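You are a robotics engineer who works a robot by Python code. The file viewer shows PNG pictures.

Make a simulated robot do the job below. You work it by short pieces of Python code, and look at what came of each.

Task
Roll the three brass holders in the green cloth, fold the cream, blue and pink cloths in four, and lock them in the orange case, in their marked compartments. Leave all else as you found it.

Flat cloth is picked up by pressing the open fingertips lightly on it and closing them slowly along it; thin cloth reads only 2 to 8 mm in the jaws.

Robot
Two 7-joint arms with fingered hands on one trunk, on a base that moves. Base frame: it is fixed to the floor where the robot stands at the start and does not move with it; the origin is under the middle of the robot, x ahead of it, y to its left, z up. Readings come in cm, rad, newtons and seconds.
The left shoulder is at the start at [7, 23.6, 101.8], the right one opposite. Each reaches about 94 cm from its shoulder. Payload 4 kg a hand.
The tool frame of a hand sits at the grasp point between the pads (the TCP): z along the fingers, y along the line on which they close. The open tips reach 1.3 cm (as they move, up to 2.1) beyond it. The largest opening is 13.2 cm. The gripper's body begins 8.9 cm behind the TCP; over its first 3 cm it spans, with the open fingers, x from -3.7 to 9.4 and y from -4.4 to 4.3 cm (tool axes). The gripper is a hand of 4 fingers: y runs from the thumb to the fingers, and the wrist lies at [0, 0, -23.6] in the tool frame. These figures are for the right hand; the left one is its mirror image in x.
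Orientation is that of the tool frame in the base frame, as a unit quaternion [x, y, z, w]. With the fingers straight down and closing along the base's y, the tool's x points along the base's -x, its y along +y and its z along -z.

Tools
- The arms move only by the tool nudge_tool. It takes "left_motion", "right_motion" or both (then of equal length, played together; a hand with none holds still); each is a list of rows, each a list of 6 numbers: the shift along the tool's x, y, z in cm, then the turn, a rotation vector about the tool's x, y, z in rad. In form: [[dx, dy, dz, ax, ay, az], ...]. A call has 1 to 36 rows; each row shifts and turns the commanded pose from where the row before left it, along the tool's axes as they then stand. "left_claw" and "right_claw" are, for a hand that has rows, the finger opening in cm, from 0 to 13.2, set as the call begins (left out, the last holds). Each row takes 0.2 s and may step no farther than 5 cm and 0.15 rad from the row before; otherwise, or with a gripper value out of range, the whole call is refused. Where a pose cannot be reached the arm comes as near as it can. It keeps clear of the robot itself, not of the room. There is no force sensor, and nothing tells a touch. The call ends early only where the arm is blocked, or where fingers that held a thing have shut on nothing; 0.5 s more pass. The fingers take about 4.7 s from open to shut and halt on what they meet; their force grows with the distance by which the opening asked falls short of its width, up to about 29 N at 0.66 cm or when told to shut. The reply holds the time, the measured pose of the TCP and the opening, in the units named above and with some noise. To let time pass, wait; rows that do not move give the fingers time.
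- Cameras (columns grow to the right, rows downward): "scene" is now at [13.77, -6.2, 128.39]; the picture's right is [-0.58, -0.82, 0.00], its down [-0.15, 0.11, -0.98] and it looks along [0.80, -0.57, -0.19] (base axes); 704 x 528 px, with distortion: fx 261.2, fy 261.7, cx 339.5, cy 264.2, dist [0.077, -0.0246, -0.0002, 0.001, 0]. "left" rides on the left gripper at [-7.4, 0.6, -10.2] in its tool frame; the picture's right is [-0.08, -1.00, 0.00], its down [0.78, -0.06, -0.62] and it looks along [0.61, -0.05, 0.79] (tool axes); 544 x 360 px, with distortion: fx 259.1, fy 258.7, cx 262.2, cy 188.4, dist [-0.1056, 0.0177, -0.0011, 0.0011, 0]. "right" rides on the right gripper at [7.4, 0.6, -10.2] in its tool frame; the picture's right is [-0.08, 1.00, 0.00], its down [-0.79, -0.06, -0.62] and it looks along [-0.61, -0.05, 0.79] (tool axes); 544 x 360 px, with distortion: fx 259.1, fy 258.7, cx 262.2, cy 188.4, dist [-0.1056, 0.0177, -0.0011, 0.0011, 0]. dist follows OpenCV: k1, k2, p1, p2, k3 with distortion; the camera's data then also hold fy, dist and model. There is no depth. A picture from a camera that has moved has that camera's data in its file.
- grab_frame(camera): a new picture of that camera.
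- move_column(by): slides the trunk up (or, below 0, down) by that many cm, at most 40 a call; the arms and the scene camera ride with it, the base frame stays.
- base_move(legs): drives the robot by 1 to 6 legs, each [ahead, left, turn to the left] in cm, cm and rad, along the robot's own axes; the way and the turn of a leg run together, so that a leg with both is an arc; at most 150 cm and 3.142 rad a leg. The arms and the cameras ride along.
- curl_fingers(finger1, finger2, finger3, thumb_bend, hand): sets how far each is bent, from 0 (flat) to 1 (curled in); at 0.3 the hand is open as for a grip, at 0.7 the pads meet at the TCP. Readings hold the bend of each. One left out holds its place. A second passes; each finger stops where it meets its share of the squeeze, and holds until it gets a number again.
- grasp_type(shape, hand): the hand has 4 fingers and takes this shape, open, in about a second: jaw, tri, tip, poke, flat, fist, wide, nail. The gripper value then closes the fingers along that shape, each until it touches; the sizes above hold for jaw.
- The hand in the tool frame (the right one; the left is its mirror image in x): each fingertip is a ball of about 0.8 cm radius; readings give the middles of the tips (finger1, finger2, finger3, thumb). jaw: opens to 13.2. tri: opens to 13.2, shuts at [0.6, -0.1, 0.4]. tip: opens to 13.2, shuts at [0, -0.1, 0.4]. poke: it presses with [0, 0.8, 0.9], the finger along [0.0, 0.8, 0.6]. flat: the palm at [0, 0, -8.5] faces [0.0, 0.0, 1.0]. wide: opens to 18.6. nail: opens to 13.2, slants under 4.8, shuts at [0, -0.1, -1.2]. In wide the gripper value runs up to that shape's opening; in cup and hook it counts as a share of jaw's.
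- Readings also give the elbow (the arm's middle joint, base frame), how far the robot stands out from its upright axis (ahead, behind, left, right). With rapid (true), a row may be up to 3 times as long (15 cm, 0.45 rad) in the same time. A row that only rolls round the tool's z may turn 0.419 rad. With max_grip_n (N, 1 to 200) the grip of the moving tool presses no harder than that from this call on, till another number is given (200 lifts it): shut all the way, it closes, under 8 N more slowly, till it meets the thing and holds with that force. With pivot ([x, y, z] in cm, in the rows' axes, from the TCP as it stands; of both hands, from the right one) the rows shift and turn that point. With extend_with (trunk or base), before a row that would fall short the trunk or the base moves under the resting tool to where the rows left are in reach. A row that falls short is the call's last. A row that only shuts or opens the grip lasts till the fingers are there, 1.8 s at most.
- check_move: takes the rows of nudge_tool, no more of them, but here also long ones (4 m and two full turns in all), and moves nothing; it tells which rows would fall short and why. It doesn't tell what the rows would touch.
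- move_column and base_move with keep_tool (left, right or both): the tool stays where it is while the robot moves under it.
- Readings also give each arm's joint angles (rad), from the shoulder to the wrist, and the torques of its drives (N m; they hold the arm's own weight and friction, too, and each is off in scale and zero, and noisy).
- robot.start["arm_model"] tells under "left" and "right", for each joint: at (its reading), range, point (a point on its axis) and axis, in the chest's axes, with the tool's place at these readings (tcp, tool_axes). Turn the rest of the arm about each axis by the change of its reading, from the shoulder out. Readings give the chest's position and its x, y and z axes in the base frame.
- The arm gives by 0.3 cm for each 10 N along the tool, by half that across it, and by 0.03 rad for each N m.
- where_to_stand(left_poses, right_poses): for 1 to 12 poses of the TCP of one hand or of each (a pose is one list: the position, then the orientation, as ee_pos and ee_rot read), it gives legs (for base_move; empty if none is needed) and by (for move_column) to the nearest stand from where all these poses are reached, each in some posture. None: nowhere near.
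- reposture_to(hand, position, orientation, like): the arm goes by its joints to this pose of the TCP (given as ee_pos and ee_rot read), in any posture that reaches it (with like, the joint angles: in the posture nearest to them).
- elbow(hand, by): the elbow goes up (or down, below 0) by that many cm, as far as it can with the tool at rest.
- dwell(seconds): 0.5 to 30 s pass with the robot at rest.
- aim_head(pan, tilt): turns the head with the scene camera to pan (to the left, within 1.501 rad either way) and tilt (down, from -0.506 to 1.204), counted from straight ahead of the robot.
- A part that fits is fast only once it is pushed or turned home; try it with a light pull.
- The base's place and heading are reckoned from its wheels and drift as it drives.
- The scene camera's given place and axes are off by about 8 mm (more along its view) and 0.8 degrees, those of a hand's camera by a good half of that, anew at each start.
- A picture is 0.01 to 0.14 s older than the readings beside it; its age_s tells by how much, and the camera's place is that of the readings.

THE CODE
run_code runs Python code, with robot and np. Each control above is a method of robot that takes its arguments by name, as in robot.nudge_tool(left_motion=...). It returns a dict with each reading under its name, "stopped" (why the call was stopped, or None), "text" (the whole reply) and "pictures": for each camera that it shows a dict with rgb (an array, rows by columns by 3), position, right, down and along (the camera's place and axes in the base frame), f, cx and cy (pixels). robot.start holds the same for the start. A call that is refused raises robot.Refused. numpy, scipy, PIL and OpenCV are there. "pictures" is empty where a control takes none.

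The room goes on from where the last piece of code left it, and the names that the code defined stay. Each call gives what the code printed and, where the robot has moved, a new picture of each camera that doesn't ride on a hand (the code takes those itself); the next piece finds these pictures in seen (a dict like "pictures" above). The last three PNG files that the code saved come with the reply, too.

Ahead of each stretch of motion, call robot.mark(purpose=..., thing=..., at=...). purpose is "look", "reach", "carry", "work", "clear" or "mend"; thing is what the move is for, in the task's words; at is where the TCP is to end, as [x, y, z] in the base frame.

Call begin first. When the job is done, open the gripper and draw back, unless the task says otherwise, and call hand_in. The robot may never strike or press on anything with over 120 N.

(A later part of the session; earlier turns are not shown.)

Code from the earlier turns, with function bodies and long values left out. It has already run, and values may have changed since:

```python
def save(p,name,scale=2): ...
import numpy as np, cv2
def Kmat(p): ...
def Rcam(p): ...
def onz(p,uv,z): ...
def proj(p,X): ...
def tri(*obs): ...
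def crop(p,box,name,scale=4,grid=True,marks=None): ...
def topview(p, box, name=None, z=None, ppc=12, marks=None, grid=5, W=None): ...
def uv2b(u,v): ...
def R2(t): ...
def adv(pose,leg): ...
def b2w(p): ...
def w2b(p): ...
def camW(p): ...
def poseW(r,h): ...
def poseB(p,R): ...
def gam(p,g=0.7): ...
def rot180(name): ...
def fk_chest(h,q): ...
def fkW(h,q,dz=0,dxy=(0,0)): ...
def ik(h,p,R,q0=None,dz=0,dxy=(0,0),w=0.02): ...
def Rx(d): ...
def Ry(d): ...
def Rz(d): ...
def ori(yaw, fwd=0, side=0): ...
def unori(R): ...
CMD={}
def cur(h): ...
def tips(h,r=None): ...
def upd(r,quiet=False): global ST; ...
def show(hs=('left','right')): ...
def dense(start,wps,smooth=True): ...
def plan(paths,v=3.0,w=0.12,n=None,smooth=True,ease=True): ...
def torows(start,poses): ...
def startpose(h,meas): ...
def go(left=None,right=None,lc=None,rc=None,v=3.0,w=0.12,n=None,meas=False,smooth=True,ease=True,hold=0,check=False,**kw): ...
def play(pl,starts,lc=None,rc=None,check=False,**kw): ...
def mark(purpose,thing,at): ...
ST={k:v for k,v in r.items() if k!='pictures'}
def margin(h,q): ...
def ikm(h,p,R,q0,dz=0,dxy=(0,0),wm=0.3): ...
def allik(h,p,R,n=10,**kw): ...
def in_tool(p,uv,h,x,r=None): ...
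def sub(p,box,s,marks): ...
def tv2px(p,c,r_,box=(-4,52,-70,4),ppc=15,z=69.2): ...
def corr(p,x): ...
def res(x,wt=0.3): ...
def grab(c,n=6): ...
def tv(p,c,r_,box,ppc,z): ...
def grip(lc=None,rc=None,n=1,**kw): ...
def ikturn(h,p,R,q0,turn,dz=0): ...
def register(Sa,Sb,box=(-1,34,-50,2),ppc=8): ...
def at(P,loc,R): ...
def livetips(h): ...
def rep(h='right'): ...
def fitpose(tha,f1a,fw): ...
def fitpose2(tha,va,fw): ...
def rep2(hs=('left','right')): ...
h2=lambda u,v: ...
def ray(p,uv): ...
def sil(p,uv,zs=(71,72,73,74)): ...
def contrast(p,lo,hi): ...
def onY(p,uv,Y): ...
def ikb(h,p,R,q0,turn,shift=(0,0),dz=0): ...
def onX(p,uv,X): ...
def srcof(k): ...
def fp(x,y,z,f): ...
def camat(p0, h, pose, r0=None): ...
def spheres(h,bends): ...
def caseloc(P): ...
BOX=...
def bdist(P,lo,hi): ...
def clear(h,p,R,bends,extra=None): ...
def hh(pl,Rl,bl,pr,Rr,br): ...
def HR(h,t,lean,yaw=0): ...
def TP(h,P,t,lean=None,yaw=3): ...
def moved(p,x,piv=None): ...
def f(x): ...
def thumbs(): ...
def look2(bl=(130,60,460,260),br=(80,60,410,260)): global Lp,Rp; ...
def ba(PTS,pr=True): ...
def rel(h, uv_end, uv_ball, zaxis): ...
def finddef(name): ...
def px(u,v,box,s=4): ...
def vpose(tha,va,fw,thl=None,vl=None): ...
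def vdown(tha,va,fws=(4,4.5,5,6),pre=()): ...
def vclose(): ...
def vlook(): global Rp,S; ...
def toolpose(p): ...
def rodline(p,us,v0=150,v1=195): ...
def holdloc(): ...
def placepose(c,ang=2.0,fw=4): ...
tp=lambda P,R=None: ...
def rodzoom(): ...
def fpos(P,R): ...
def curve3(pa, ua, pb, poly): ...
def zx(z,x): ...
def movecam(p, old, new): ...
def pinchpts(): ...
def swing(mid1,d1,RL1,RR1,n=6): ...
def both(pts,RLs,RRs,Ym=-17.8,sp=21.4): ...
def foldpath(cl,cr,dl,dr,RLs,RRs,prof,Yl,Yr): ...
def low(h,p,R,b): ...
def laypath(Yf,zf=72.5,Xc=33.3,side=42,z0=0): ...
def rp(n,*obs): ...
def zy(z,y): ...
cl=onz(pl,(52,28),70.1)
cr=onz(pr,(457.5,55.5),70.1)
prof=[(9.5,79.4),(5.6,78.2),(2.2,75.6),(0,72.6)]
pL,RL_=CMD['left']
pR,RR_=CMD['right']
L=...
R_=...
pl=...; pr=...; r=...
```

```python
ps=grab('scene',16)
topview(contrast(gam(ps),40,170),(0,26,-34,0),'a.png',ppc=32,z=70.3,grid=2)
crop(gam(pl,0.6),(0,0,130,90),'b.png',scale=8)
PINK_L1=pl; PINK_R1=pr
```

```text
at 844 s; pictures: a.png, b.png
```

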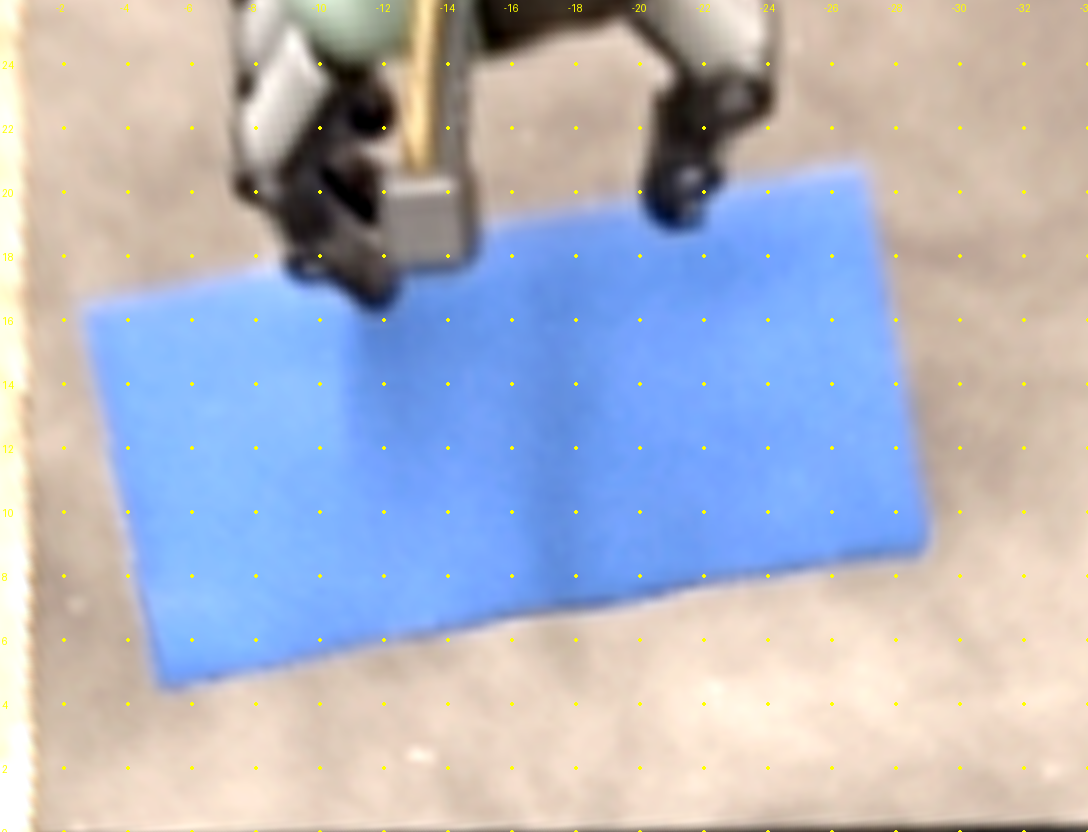

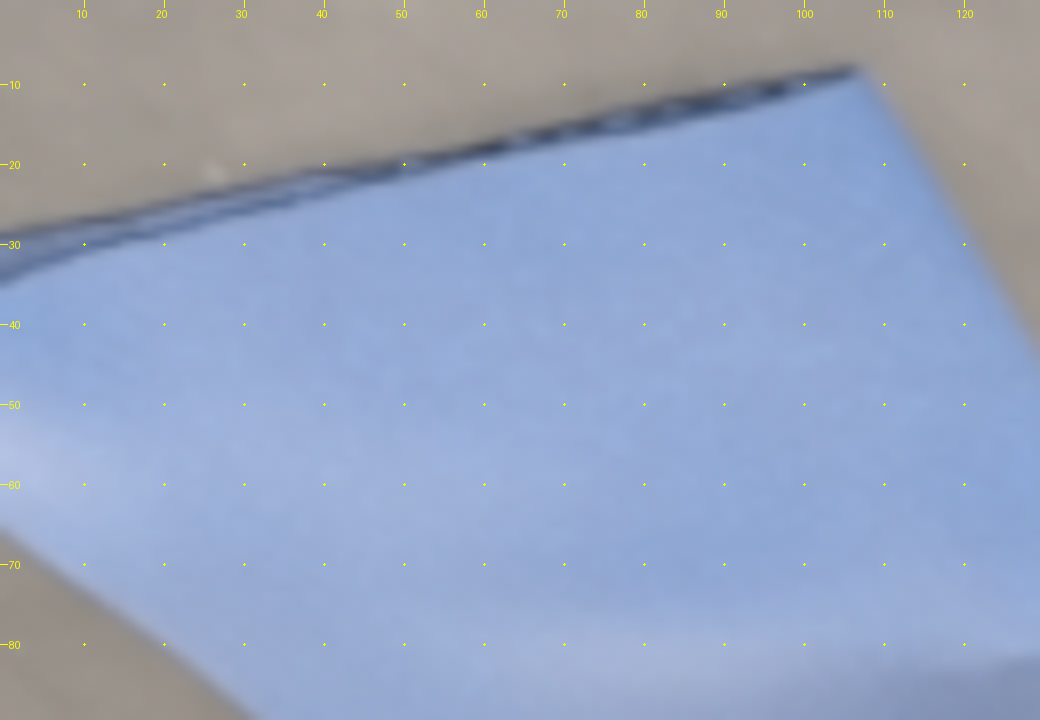

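```python
RT=ori(10,0,1.0); G=np.array([12.72,-15.75,71.15])
mark('reach','blue cloth',G)
r=go(right=[(G+[0,0,2.0],RT,2.2),(G,RT,0.6)],hold=1); rep('right')
mark('work','blue cloth',G)
r=go(right=[(G+[0,0,-0.03],RT)],rc=0,n=1,hold=14,max_grip_n=15); rep('right'); print(ST['right_bend'])
ps=grab('scene',6); pr=grab('right',4)
topview(gam(ps,0.6),(0,26,-34,0),'a.png',ppc=32,z=70.3,grid=2,marks=tips('right')); save(gam(pr,0.6),'c.png')
```

```text
cmd z 71.15 meas [ 12.74 -15.8   71.33] [10.   0.2  0.6] tau [17.29, -0.08, 5.94, -0.72, 0.38, -0.15, -0.12] tips z [70.87 70.86 70.89 70.89]
cmd z 71.12 meas [ 12.82 -15.77  71.39] [10.2  0.2  0.6] tau [16.96, -0.15, 5.13, -0.3, 0.35, -0.04, -0.08] tips z [71.08 70.8  71.09 71.03]
[0.74, 0.71, 0.74, 0.67]
at 853 s; pictures: scene, a.png, c.png
```

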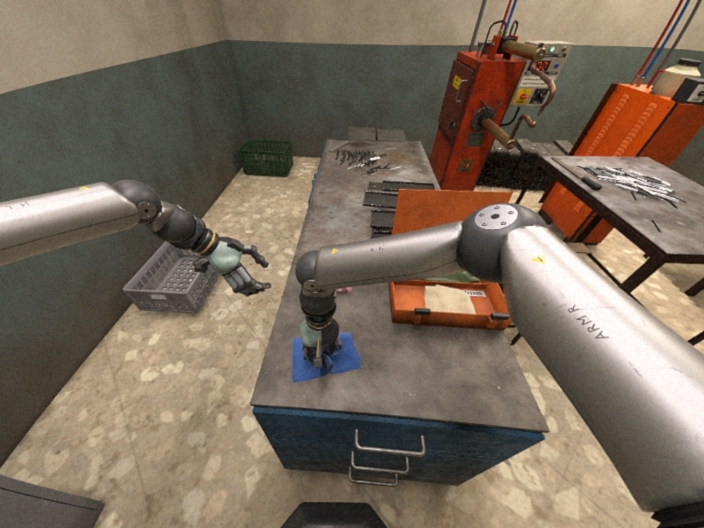

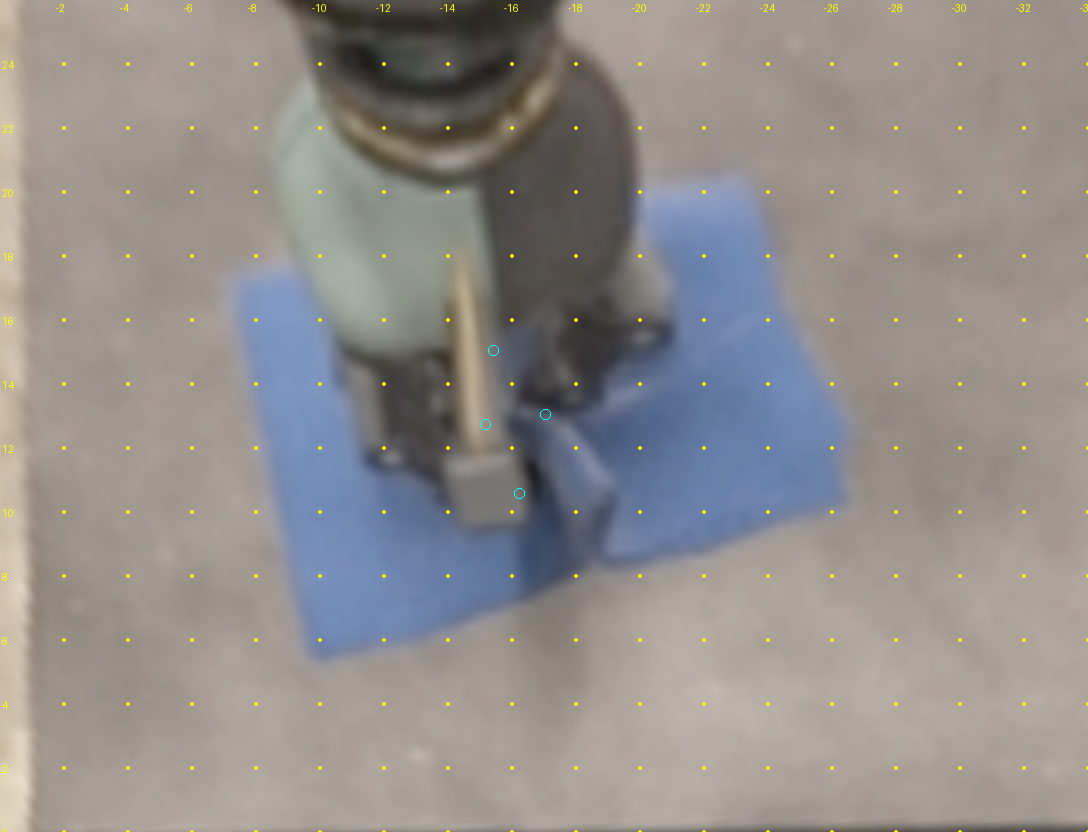

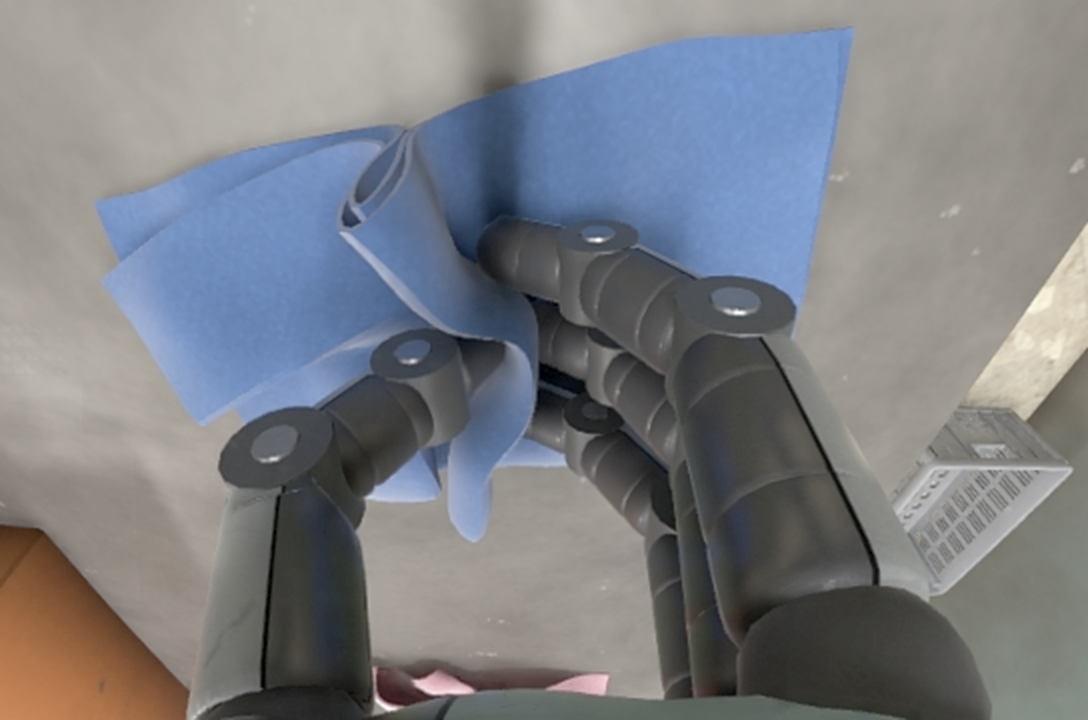

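```python
import time
for n in ['go','grip','clear','low','mark','ori','both','foldpath','swing']:
    try:
        print(finddef(n))
    except Exception as e:
        print(n,'ERR',e)
rep2()
```

```text
[(12, "def go(left=None,right=None,lc=None,rc=None,v=3.0,w=0.12,n=None,meas=False,smooth=True,ease=True,hold=0,check=False,**kw):\n    paths={h:(startpose(h,meas),x) for h,x in (('left',left),('right',right)) if x is not None}\n    pl=plan(paths,v,w,n,smooth,ease)\n    for h in pl: pl[h]=pl[h]+[pl[h][-1]]*hold\n    return play(pl,{h:paths[h][0] for h in paths},lc,rc,check,**kw)\n")]
[(25, 'def grip(lc=None,rc=None,n=1,**kw):\n    args={}\n    if lc is not None: args.update(left_motion=[[0]*6]*n,left_claw=float(lc))\n    if rc is not None: args.update(right_motion=[[0]*6]*n,right_claw=float(rc))\n    r=robot.nudge_tool(**args,**kw); upd(r); return r\n')]
[(147, "def clear(h,p,R,bends,extra=None):\n    sp,nm=spheres(h,bends); P=caseloc(p+sp[:,:3]@R.T); res={}\n    for k,(lo,hi) in {**BOX,**(extra or {})}.items():\n        d=bdist(P,lo,hi)-sp[:,3]; i=d.argmin(); res[k]=(round(float(d[i]),1),nm[i])\n    d=-(P-np.array([4.1,0,76.8]))@np.array([np.cos(.227),0,-np.sin(.227)])-sp[:,3]; d[P[:,2]<76]=9; i=d.argmin(); res['lid']=(round(float(d[i]),1),nm[i])\n    return res\n")]
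[]
[(12, 'def mark(purpose,thing,at): robot.mark(purpose=purpose,thing=thing,at=[float(x) for x in w2b(at)])\n')]
[(12, 'def ori(yaw,fwd=0,side=0):\n    # yaw 0: tool y along +Y; yaw 90: tool y along -X (thumb far). fwd>0: fingers point to +X; side>0: fingers point to +Y\n    return Rx(side)@Ry(-fwd)@Rz(yaw)@RD\n')]
[]
[]
[]
left cmd z 86.00 meas [26.04  0.99 86.09] [ 90.   11.9 -34.9] w 5.89 tau [20.73, -0.89, 10.36, -0.79, 1.21, 0.36, 0.05] tips z [83.8  84.97 86.42 86.46]
right cmd z 71.12 meas [ 12.82 -15.77  71.39] [10.2  0.2  0.6] w 0.0 tau [16.96, -0.15, 5.13, -0.3, 0.35, -0.04, -0.08] tips z [71.08 70.8  71.09 71.03]
at 853 s; pictures: none, as the robot has not moved
```

```python
import inspect
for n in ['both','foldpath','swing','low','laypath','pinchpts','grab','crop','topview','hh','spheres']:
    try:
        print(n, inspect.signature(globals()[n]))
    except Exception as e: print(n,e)
print(BOX)
ps=grab('scene',3); pl_=grab('left',3); pr_=grab('right',3)
save(ps['rgb'],'s.png') if False else None
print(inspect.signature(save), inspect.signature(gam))
```

```text
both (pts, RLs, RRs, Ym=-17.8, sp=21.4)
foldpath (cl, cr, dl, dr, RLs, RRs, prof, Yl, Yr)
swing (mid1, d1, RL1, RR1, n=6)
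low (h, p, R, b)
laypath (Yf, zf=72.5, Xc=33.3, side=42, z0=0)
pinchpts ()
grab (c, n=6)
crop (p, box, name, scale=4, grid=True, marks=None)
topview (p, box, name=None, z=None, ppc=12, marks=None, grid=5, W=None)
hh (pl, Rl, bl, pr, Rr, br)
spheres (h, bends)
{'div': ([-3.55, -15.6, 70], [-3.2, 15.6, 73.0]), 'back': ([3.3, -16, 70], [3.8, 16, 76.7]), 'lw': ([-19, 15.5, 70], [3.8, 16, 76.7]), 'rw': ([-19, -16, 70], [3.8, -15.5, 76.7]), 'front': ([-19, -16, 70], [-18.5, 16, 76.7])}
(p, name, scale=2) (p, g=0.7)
at 853 s; pictures: none, as the robot has not moved
```

```python
save(ps,'s.png',2); save(pr_,'r.png',2); save(pl_,'l.png',2)
```

```text
at 853 s; pictures: s.png, r.png, l.png
```

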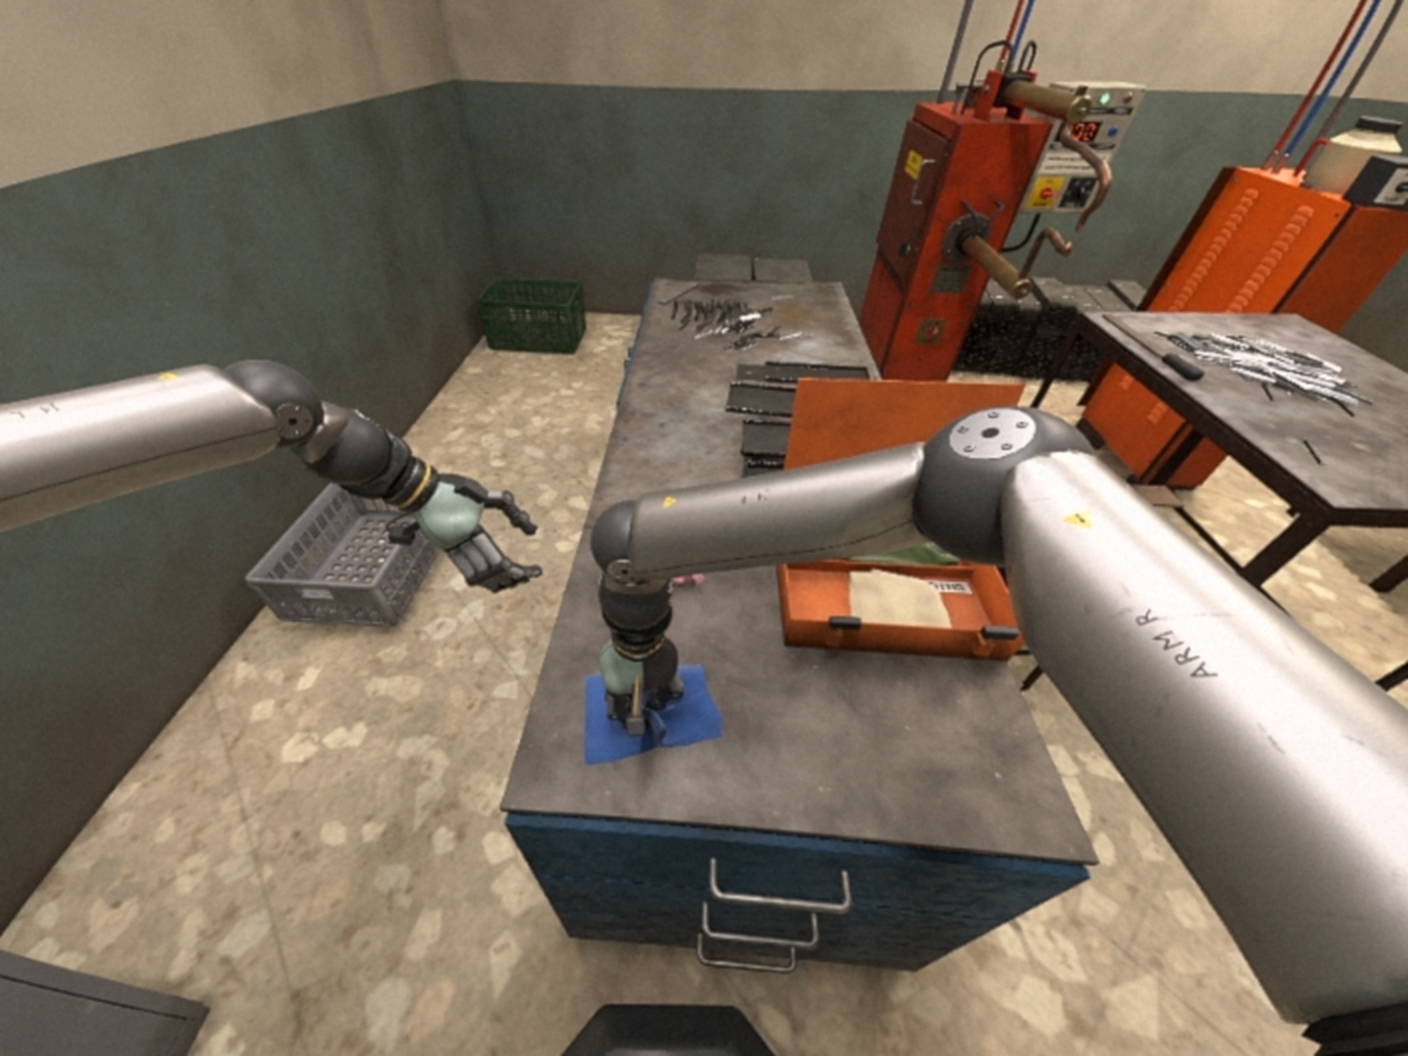

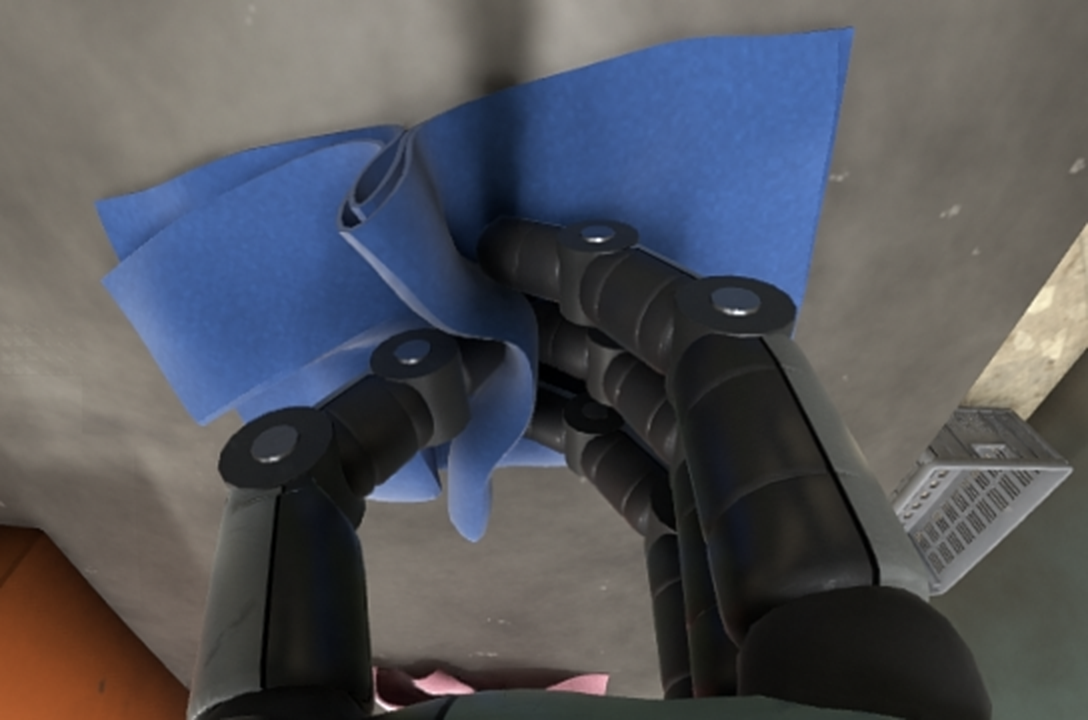

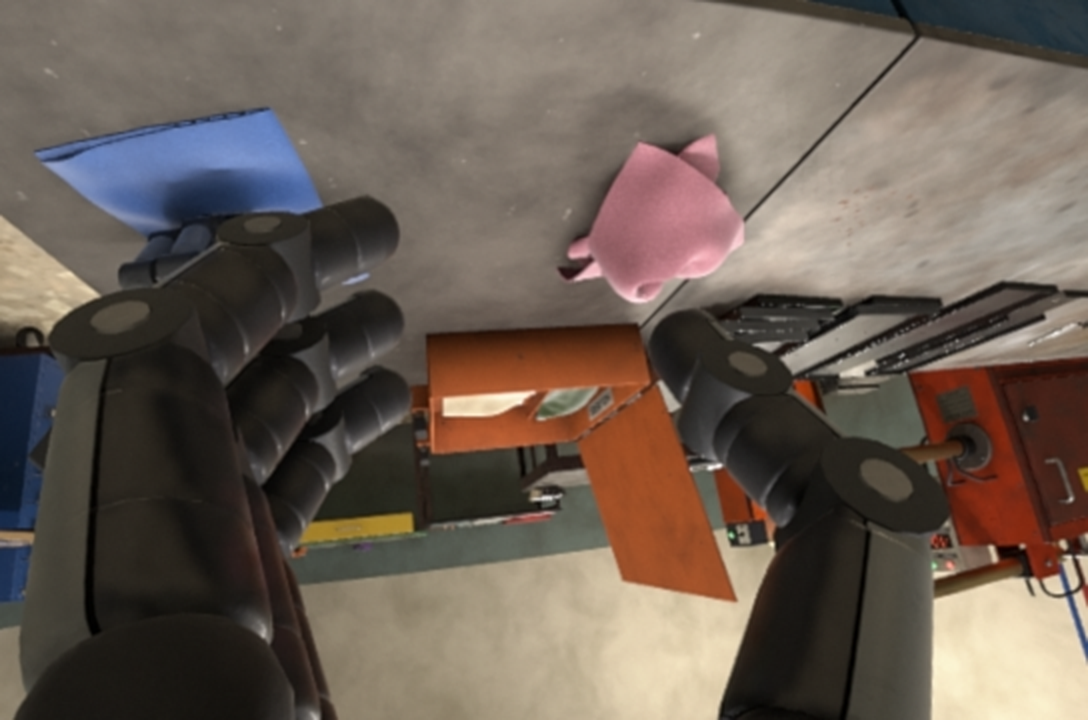

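```python
p0=np.array([12.72,-15.75,71.12])
path=[(p0+[0,0,4],ori(10,0,1),1.0),(p0+[0.3,-0.3,11],ori(9,0,1),1.6),(np.array([15,-18.5,87.5]),ori(6,0,0),2.0)]
r=go(right=path,check=True); print(r['text'][:200])
mark('carry','blue cloth',path[-1][0])
r=go(right=path); rep2()
time.sleep(1.5)
ps=grab('scene',3); pl_=grab('left',3); pr_=grab('right',3)
save(pr_,'r.png',2); save(pl_,'l.png',2)
```

```text
13 rows: every row is in reach
right fingertips at the last pose, as now bent (base frame): [[62.9, -32.8, 87.1], [62.9, -30.4, 86.8], [64.3, -28.4, 87.1], [64.7, -31.0, 87.1]]
every row is in reach
right fingertips at the last pose, as now bent (base frame): [[62.9, -32.8, 87.1], [62.9, -30.4, 86.8], [64.3, -28.4, 87.1], [64.7, -31.0, 87.1]]
left cmd z 86.00 meas [26.07  1.01 86.06] [ 90.   11.9 -34.9] w 5.89 tau [21.09, -0.55, 10.18, -0.83, 1.17, 0.28, 0.01] tips z [83.77 84.94 86.39 86.43]
right cmd z 87.50 meas [ 15.07 -18.5   87.43] [ 6.2  0.1 -0.3] w 0.0 tau [20.24, 1.49, 7.84, -2.62, -0.07, -0.06, -0.11] tips z [87.19 86.74 87.2  87.1 ]
at 857 s; pictures: scene, r.png, l.png
```

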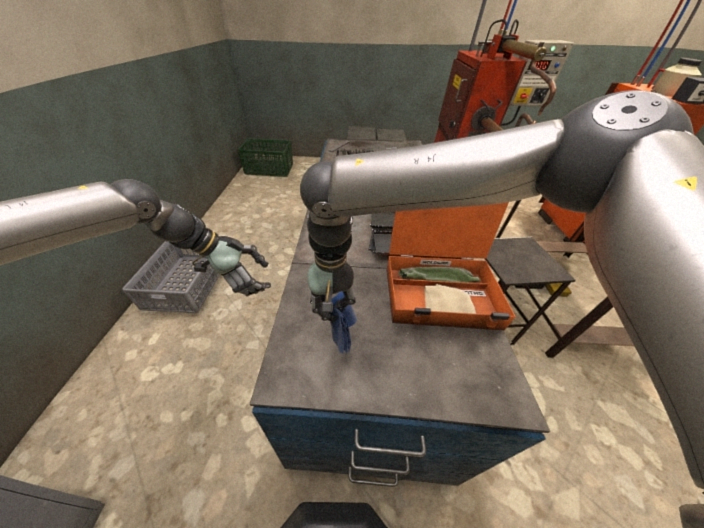

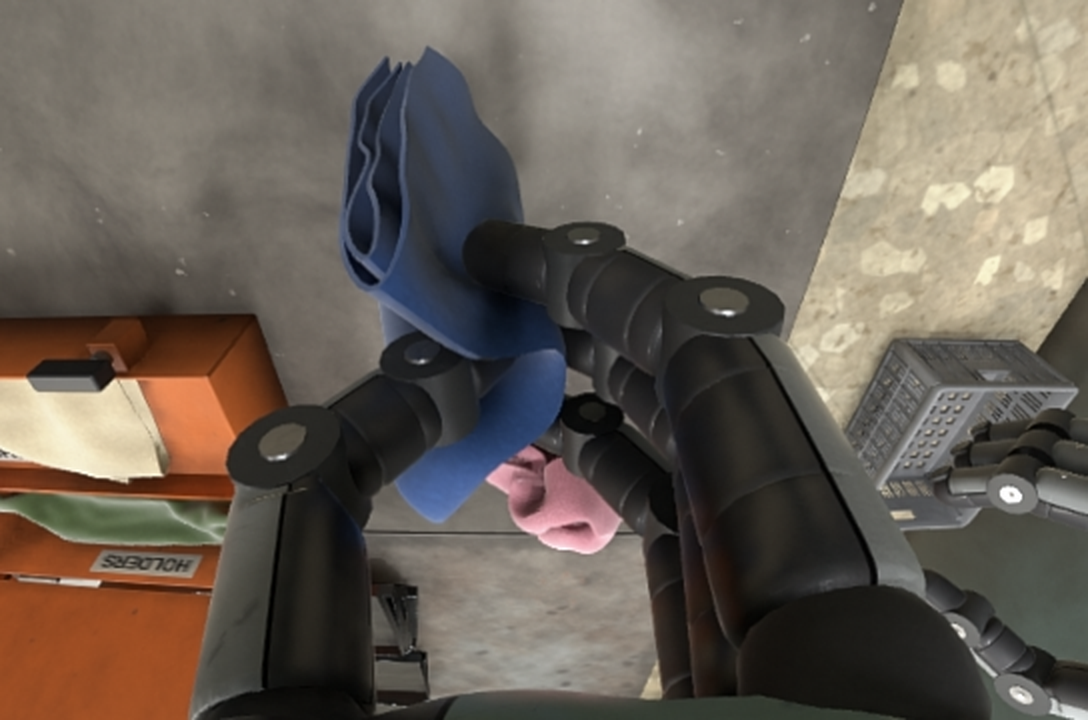

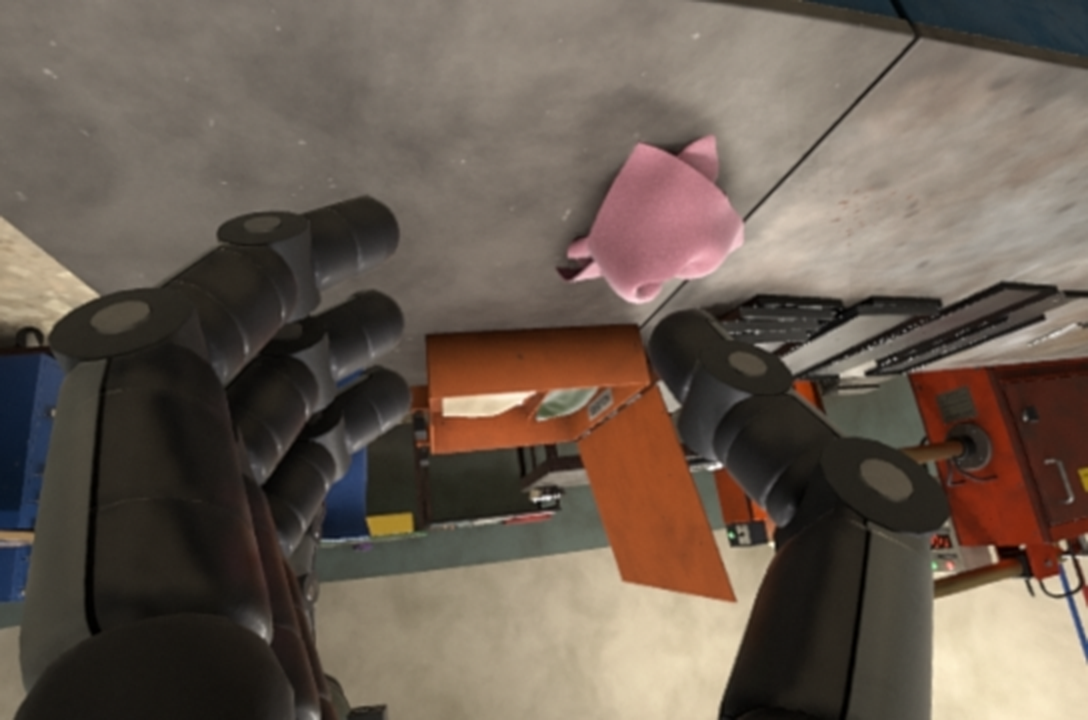

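```python
r=robot.curl_fingers(finger1=0.68,finger3=0.68,hand='right'); upd(r); rep2()
time.sleep(2)
ps=grab('scene',4); pr_=grab('right',3)
save(pr_,'r.png',2); crop(ps,(290,250,400,380),'s.png',7)
print({k:v for k,v in r.items() if 'bend' in k})
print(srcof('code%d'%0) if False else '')
```

```text
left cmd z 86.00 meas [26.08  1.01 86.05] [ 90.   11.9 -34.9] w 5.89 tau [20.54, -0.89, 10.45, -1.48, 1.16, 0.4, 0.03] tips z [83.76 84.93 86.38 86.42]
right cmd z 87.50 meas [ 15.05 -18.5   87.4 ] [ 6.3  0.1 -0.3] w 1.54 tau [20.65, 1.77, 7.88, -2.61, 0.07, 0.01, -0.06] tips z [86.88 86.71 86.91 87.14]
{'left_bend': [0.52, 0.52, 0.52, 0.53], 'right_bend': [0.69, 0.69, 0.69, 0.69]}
at 859 s; pictures: scene, r.png, s.png
```

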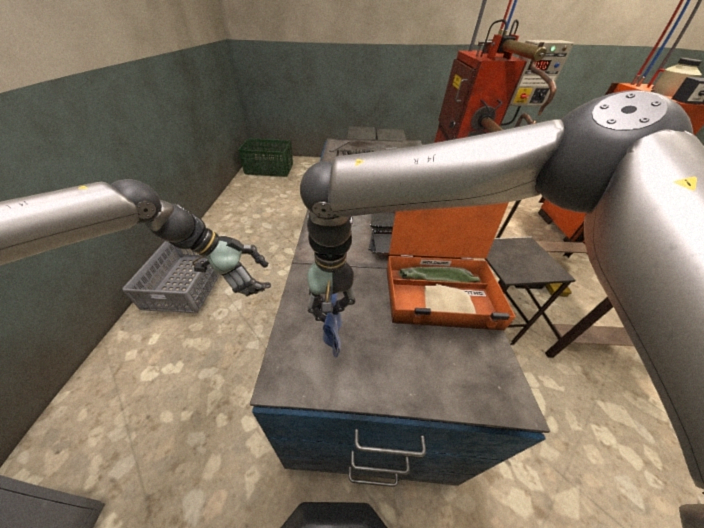

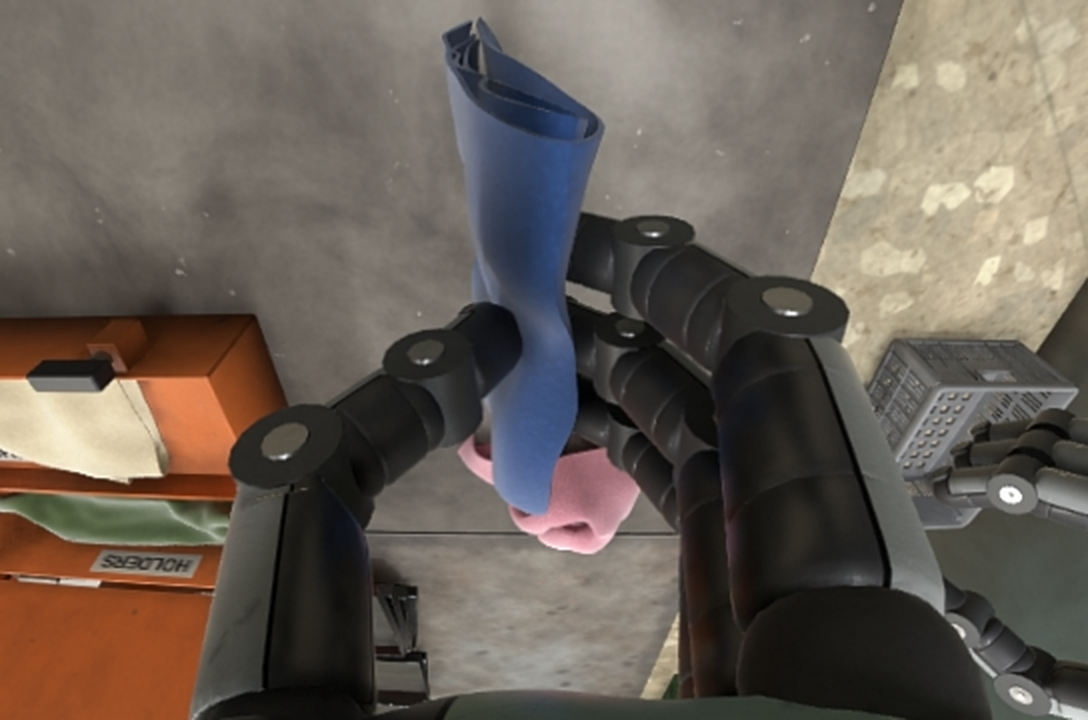

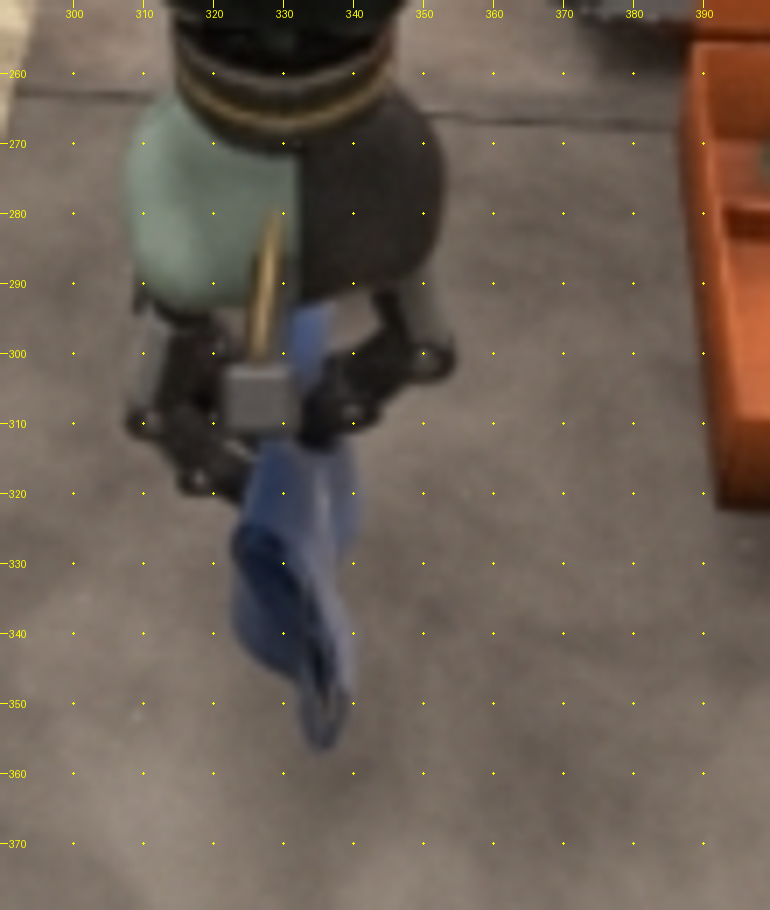

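```python
print(tri((pr_,(231,14)),(ps,(335,356))))
print(tri((pr_,(299,62)),(ps,(325,325))))
print(tri((pr_,(262,254)),(ps,(334,292))))
topview(ps,(20,52,-70,-32),'t.png',z=70.9,ppc=24)
print(finddef('laypath'))
```

```text
(array([  8.91, -20.46,  78.19]), [6.8, 1.9])
(array([  9.65, -17.73,  89.25]), [4.0, 0.6])
(array([ 18.28, -18.71,  89.88]), [4.6, 1.0])
[]
at 859 s; pictures: t.png
```

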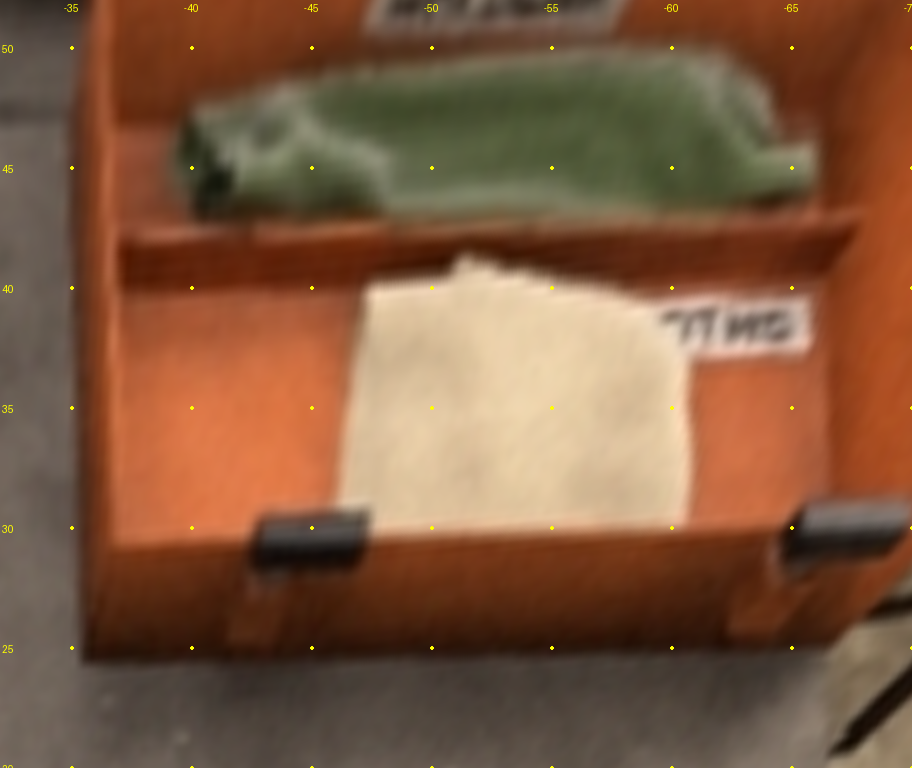

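```python
b=[0.69,0.69,0.69,0.69]; b2=[0.48,0.48,0.48,0.66]
for p,s in [((33,-42,87.5),45),((33,-41.5,80),45),((33,-44,77),45),((33,-46.5,74.8),45),((33,-48,73.6),45),((33,-48,73.4),38),((33,-48,73.2),30)]:
    R=ori(2.3,0,s); p=np.array(p,float)
    print(p,s,low('right',p,R,b),low('right',p,R,b2),clear('right',p,R,b2))
path=[(np.array([24,-29,88.5]),ori(4,0,20)),(np.array([33,-42,87.5]),ori(2.3,0,42))]
r=go(right=path,check=True,v=2.2); print(r['text'][:300])
sp,nm=spheres('right',b); print(list(zip(nm,np.round(sp,1).tolist())))
```

```text
[ 33.  -42.   87.5] 45 (85.73, 'f4.1') (85.29, 'f4.1') {'div': (14.1, 'f4.1'), 'back': (16.1, 'f4.1'), 'lw': (10.8, 'f4.2'), 'rw': (20.8, 'palm'), 'front': (11.3, 'f4.1'), 'lid': (13.2, 'block')}
[ 33.  -41.5  80. ] 45 (78.23, 'f4.1') (77.79, 'f4.1') {'div': (8.3, 'f4.1'), 'back': (12.5, 'f3.2'), 'lw': (5.5, 'f1.2'), 'rw': (16.1, 'palm'), 'front': (7.1, 'f4.1'), 'lid': (11.5, 'block')}
[ 33. -44.  77.] 45 (75.23, 'f4.1') (74.79, 'f4.1') {'div': (6.8, 'f4.1'), 'back': (11.5, 'f3.2'), 'lw': (4.6, 'f1.2'), 'rw': (12.2, 'wrist'), 'front': (5.3, 'f1.2'), 'lid': (9.0, 'f4.1')}
[ 33.  -46.5  74.8] 45 (73.03, 'f4.1') (72.59, 'f4.1') {'div': (6.1, 'f3.2'), 'back': (10.5, 'block'), 'lw': (6.2, 'f1.2'), 'rw': (8.9, 'wrist'), 'front': (4.2, 'cam'), 'lid': (9.0, 'f4.0')}
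[ 33.  -48.   73.6] 45 (71.83, 'f4.1') (71.39, 'f4.1') {'div': (5.5, 'f3.2'), 'back': (10.0, 'block'), 'lw': (7.6, 'f1.2'), 'rw': (7.0, 'wrist'), 'front': (3.0, 'cam'), 'lid': (9.0, 'f4.0')}
[ 33.  -48.   73.4] 38 (71.82, 'f4.2') (71.44, 'f4.2') {'div': (5.1, 'f3.2'), 'back': (10.3, 'block'), 'lw': (7.3, 'f1.2'), 'rw': (8.6, 'palm'), 'front': (3.7, 'cam'), 'lid': (9.0, 'f1.2')}
[ 33.  -48.   73.2] 30 (71.68, 'f4.2') (71.37, 'f4.2') {'div': (4.8, 'f3.2'), 'back': (10.6, 'block'), 'lw': (6.9, 'f1.1'), 'rw': (10.2, 'palm'), 'front': (4.2, 'f1.1'), 'lid': (9.0, 'f1.2')}
15 rows: every row is in reach
right fingertips at the last pose, as now bent (base frame): [[90.3, -25.3, 87.8], [91.3, -23.2, 87.6], [92.0, -21.0, 88.0], [92.8, -23.8, 86.8]]
every row is in reach
right fingertips at the last pose, as now bent (base frame): [[90.3, -25.3, 87.8], [91.3, -23.2, 87.6], [92.0, -21.0, 88.0], [92.8, -23.8, 86.8]]
[('f1.0', [2.3, 2.7, -8.9, 1.2]), ('f1.0', [2.3, 2.9, -7.7, 1.2]), ('f1.0', [2.3, 3.2, -6.5, 1.2]), ('f1.0', [2.3, 3.4, -5.3, 1.1]), ('f1.0', [2.3, 3.6, -4.1, 1.1]), ('f1.1', [2.3, 3.6, -4.1, 1.1]), ('f1.1', [2.3, 3.3, -3.3, 1.1]), ('f1.1', [2.3, 2.9, -2.5, 1.0]), ('f1.1', [2.3, 2.5, -1.8, 1.0]), ('f1.1', [2.3, 2.2, -1.0, 1.0]), ('f1.2', [2.3, 2.2, -1.0, 1.0]), ('f1.2', [2.3, 1.8, -0.6, 0.9]), ('f1.2', [2.3, 1.4, -0.3, 0.9]), ('f1.2', [2.3, 1.1, 0.1, 0.8]), ('f1.2', [2.3, 0.7, 0.5, 0.8]), ('f2.0', [0.0, 2.7, -8.9, 1.2]), ('f2.0', [0.0, 2.9, -7.7, 1.2]), ('f2.0', [0.0, 3.2, -6.5, 1.2]), ('f2.0', [0.0, 3.4, -5.3, 1.1]), ('f2.0', [0.0, 3.6, -4.1, 1.1]), ('f2.1', [0.0, 3.6, -4.1, 1.1]), ('f2.1', [0.0, 3.3, -3.3, 1.1]), ('f2.1', [0.0, 2.9, -2.5, 1.0]), ('f2.1', [0.0, 2.5, -1.8, 1.0]), ('f2.1', [0.0, 2.2, -1.0, 1.0]), ('f2.2', [0.0, 2.2, -1.0, 1.0]), ('f2.2', [0.0, 1.8, -0.6,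 0.9]), ('f2.2', [0.0, 1.4, -0.3, 0.9]), ('f2.2', [0.0, 1.1, 0.1, 0.8]), ('f2.2', [0.0, 0.7, 0.5, 0.8]), ('f3.0', [-2.3, 2.7, -8.9, 1.2]), ('f3.0', [-2.3, 2.9, -7.7, 1.2]), ('f3.0', [-2.3, 3.2, -6.5, 1.2]), ('f3.0', [-2.3, 3.4, -5.3, 1.1]), ('f3.0', [-2.3, 3.6, -4.1, 1.1]), ('f3.1', [-2.3, 3.6, -4.1, 1.1]), ('f3.1', [-2.3, 3.3, -3.3, 1.1]), ('f3.1', [-2.3, 2.9, -2.5, 1.0]), ('f3.1', [-2.3, 2.5, -1.8, 1.0]), ('f3.1', [-2.3, 2.2, -1.0, 1.0]), ('f3.2', [-2.3, 2.2, -1.0, 1.0]), ('f3.2', [-2.3, 1.8, -0.6, 0.9]), ('f3.2', [-2.3, 1.4, -0.3, 0.9]), ('f3.2', [-2.3, 1.1, 0.1, 0.8]), ('f3.2', [-2.3, 0.7, 0.5, 0.8]), ('f4.0', [0.0, -2.8, -9.0, 1.2]), ('f4.0', [0.0, -3.0, -7.8, 1.2]), ('f4.0', [0.0, -3.3, -6.6, 1.2]), ('f4.0', [0.0, -3.5, -5.4, 1.1]), ('f4.0', [0.0, -3.7, -4.2, 1.1]), ('f4.1', [0.0, -3.7, -4.2, 1.1]), ('f4.1', [0.0, -3.4, -3.4, 1.1]), ('f4.1', [0.0, -3.0, -2.6, 1.0]), ('f4.1', [0.0, -2.6, -1.9, 1.0]), ('f4.1', [0.0, -2.3, -1.1, 1.0]), ('f4.2', [0.0, -2.3, -1.1, 1.0]), ('f4.2', [0.0, -1.9, -0.7, 0.9]), ('f4.2', [0.0, -1.5, -0.4, 0.9]), ('f4.2', [0.0, -1.2, -0.0, 0.8]), ('f4.2', [0.0, -0.8, 0.4, 0.8]), ('palm', [-2.5, -2.9, -10.4, 1.6]), ('palm', [-2.5, -2.9, -13.0, 1.6]), ('palm', [-2.5, 2.9, -10.4, 1.6]), ('palm', [-2.5, 2.9, -13.0, 1.6]), ('palm', [2.5, -2.9, -10.4, 1.6]), ('palm', [2.5, -2.9, -13.0, 1.6]), ('palm', [2.5, 2.9, -10.4, 1.6]), ('palm', [2.5, 2.9, -13.0, 1.6]), ('block', [-4.5, 0.0, -12.0, 1.6]), ('wrist', [0.0, 0.0, -16.0, 4.3]), ('wrist', [0.0, 0.0, -20.0, 4.3]), ('wrist', [0.0, 0.0, -23.6, 4.3]), ('cam', [8.2, 0.6, -11.2, 2.0]), ('cam', [5.0, 0.6, -13.0, 1.0])]
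at 859 s; pictures: scene
```

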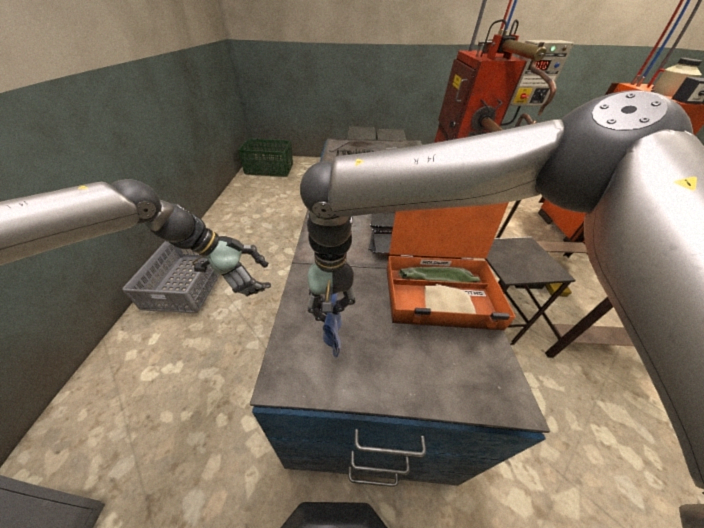

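```python
path=[(np.array([27,-28,88.6]),ori(4,0,18)),(np.array([33,-40.5,88.2]),ori(2.3,0,36)),(np.array([33,-43,83]),ori(2.3,0,42),1.3)]
r=go(right=path,check=True,v=2.2); assert 'every row' in r['text']
mark('carry','blue cloth',path[-1][0])
r=go(right=path,v=2.2); rep2()
time.sleep(2)
ps=grab('scene',4); pr_=grab('right',3)
save(pr_,'r.png',2); crop(ps,(380,230,520,340),'s.png',7)
```

```text
19 rows: every row is in reach
right fingertips at the last pose, as now bent (base frame): [[91.2, -25.7, 83.3], [92.2, -23.6, 83.1], [93.0, -21.4, 83.5], [93.7, -24.2, 82.3]]
left cmd z 86.00 meas [26.08  0.93 86.08] [ 90.   11.9 -34.9] w 5.89 tau [20.82, -1.14, 10.57, -0.56, 1.08, 0.45, 0.01] tips z [83.79 84.96 86.41 86.45]
right cmd z 83.00 meas [ 33.05 -42.96  83.09] [ 2.4  0.1 41.9] w 1.57 tau [22.42, -0.36, 7.57, -1.61, 0.69, 0.52, -0.07] tips z [83.3  83.17 83.52 82.33]
at 865 s; pictures: scene, r.png, s.png
```

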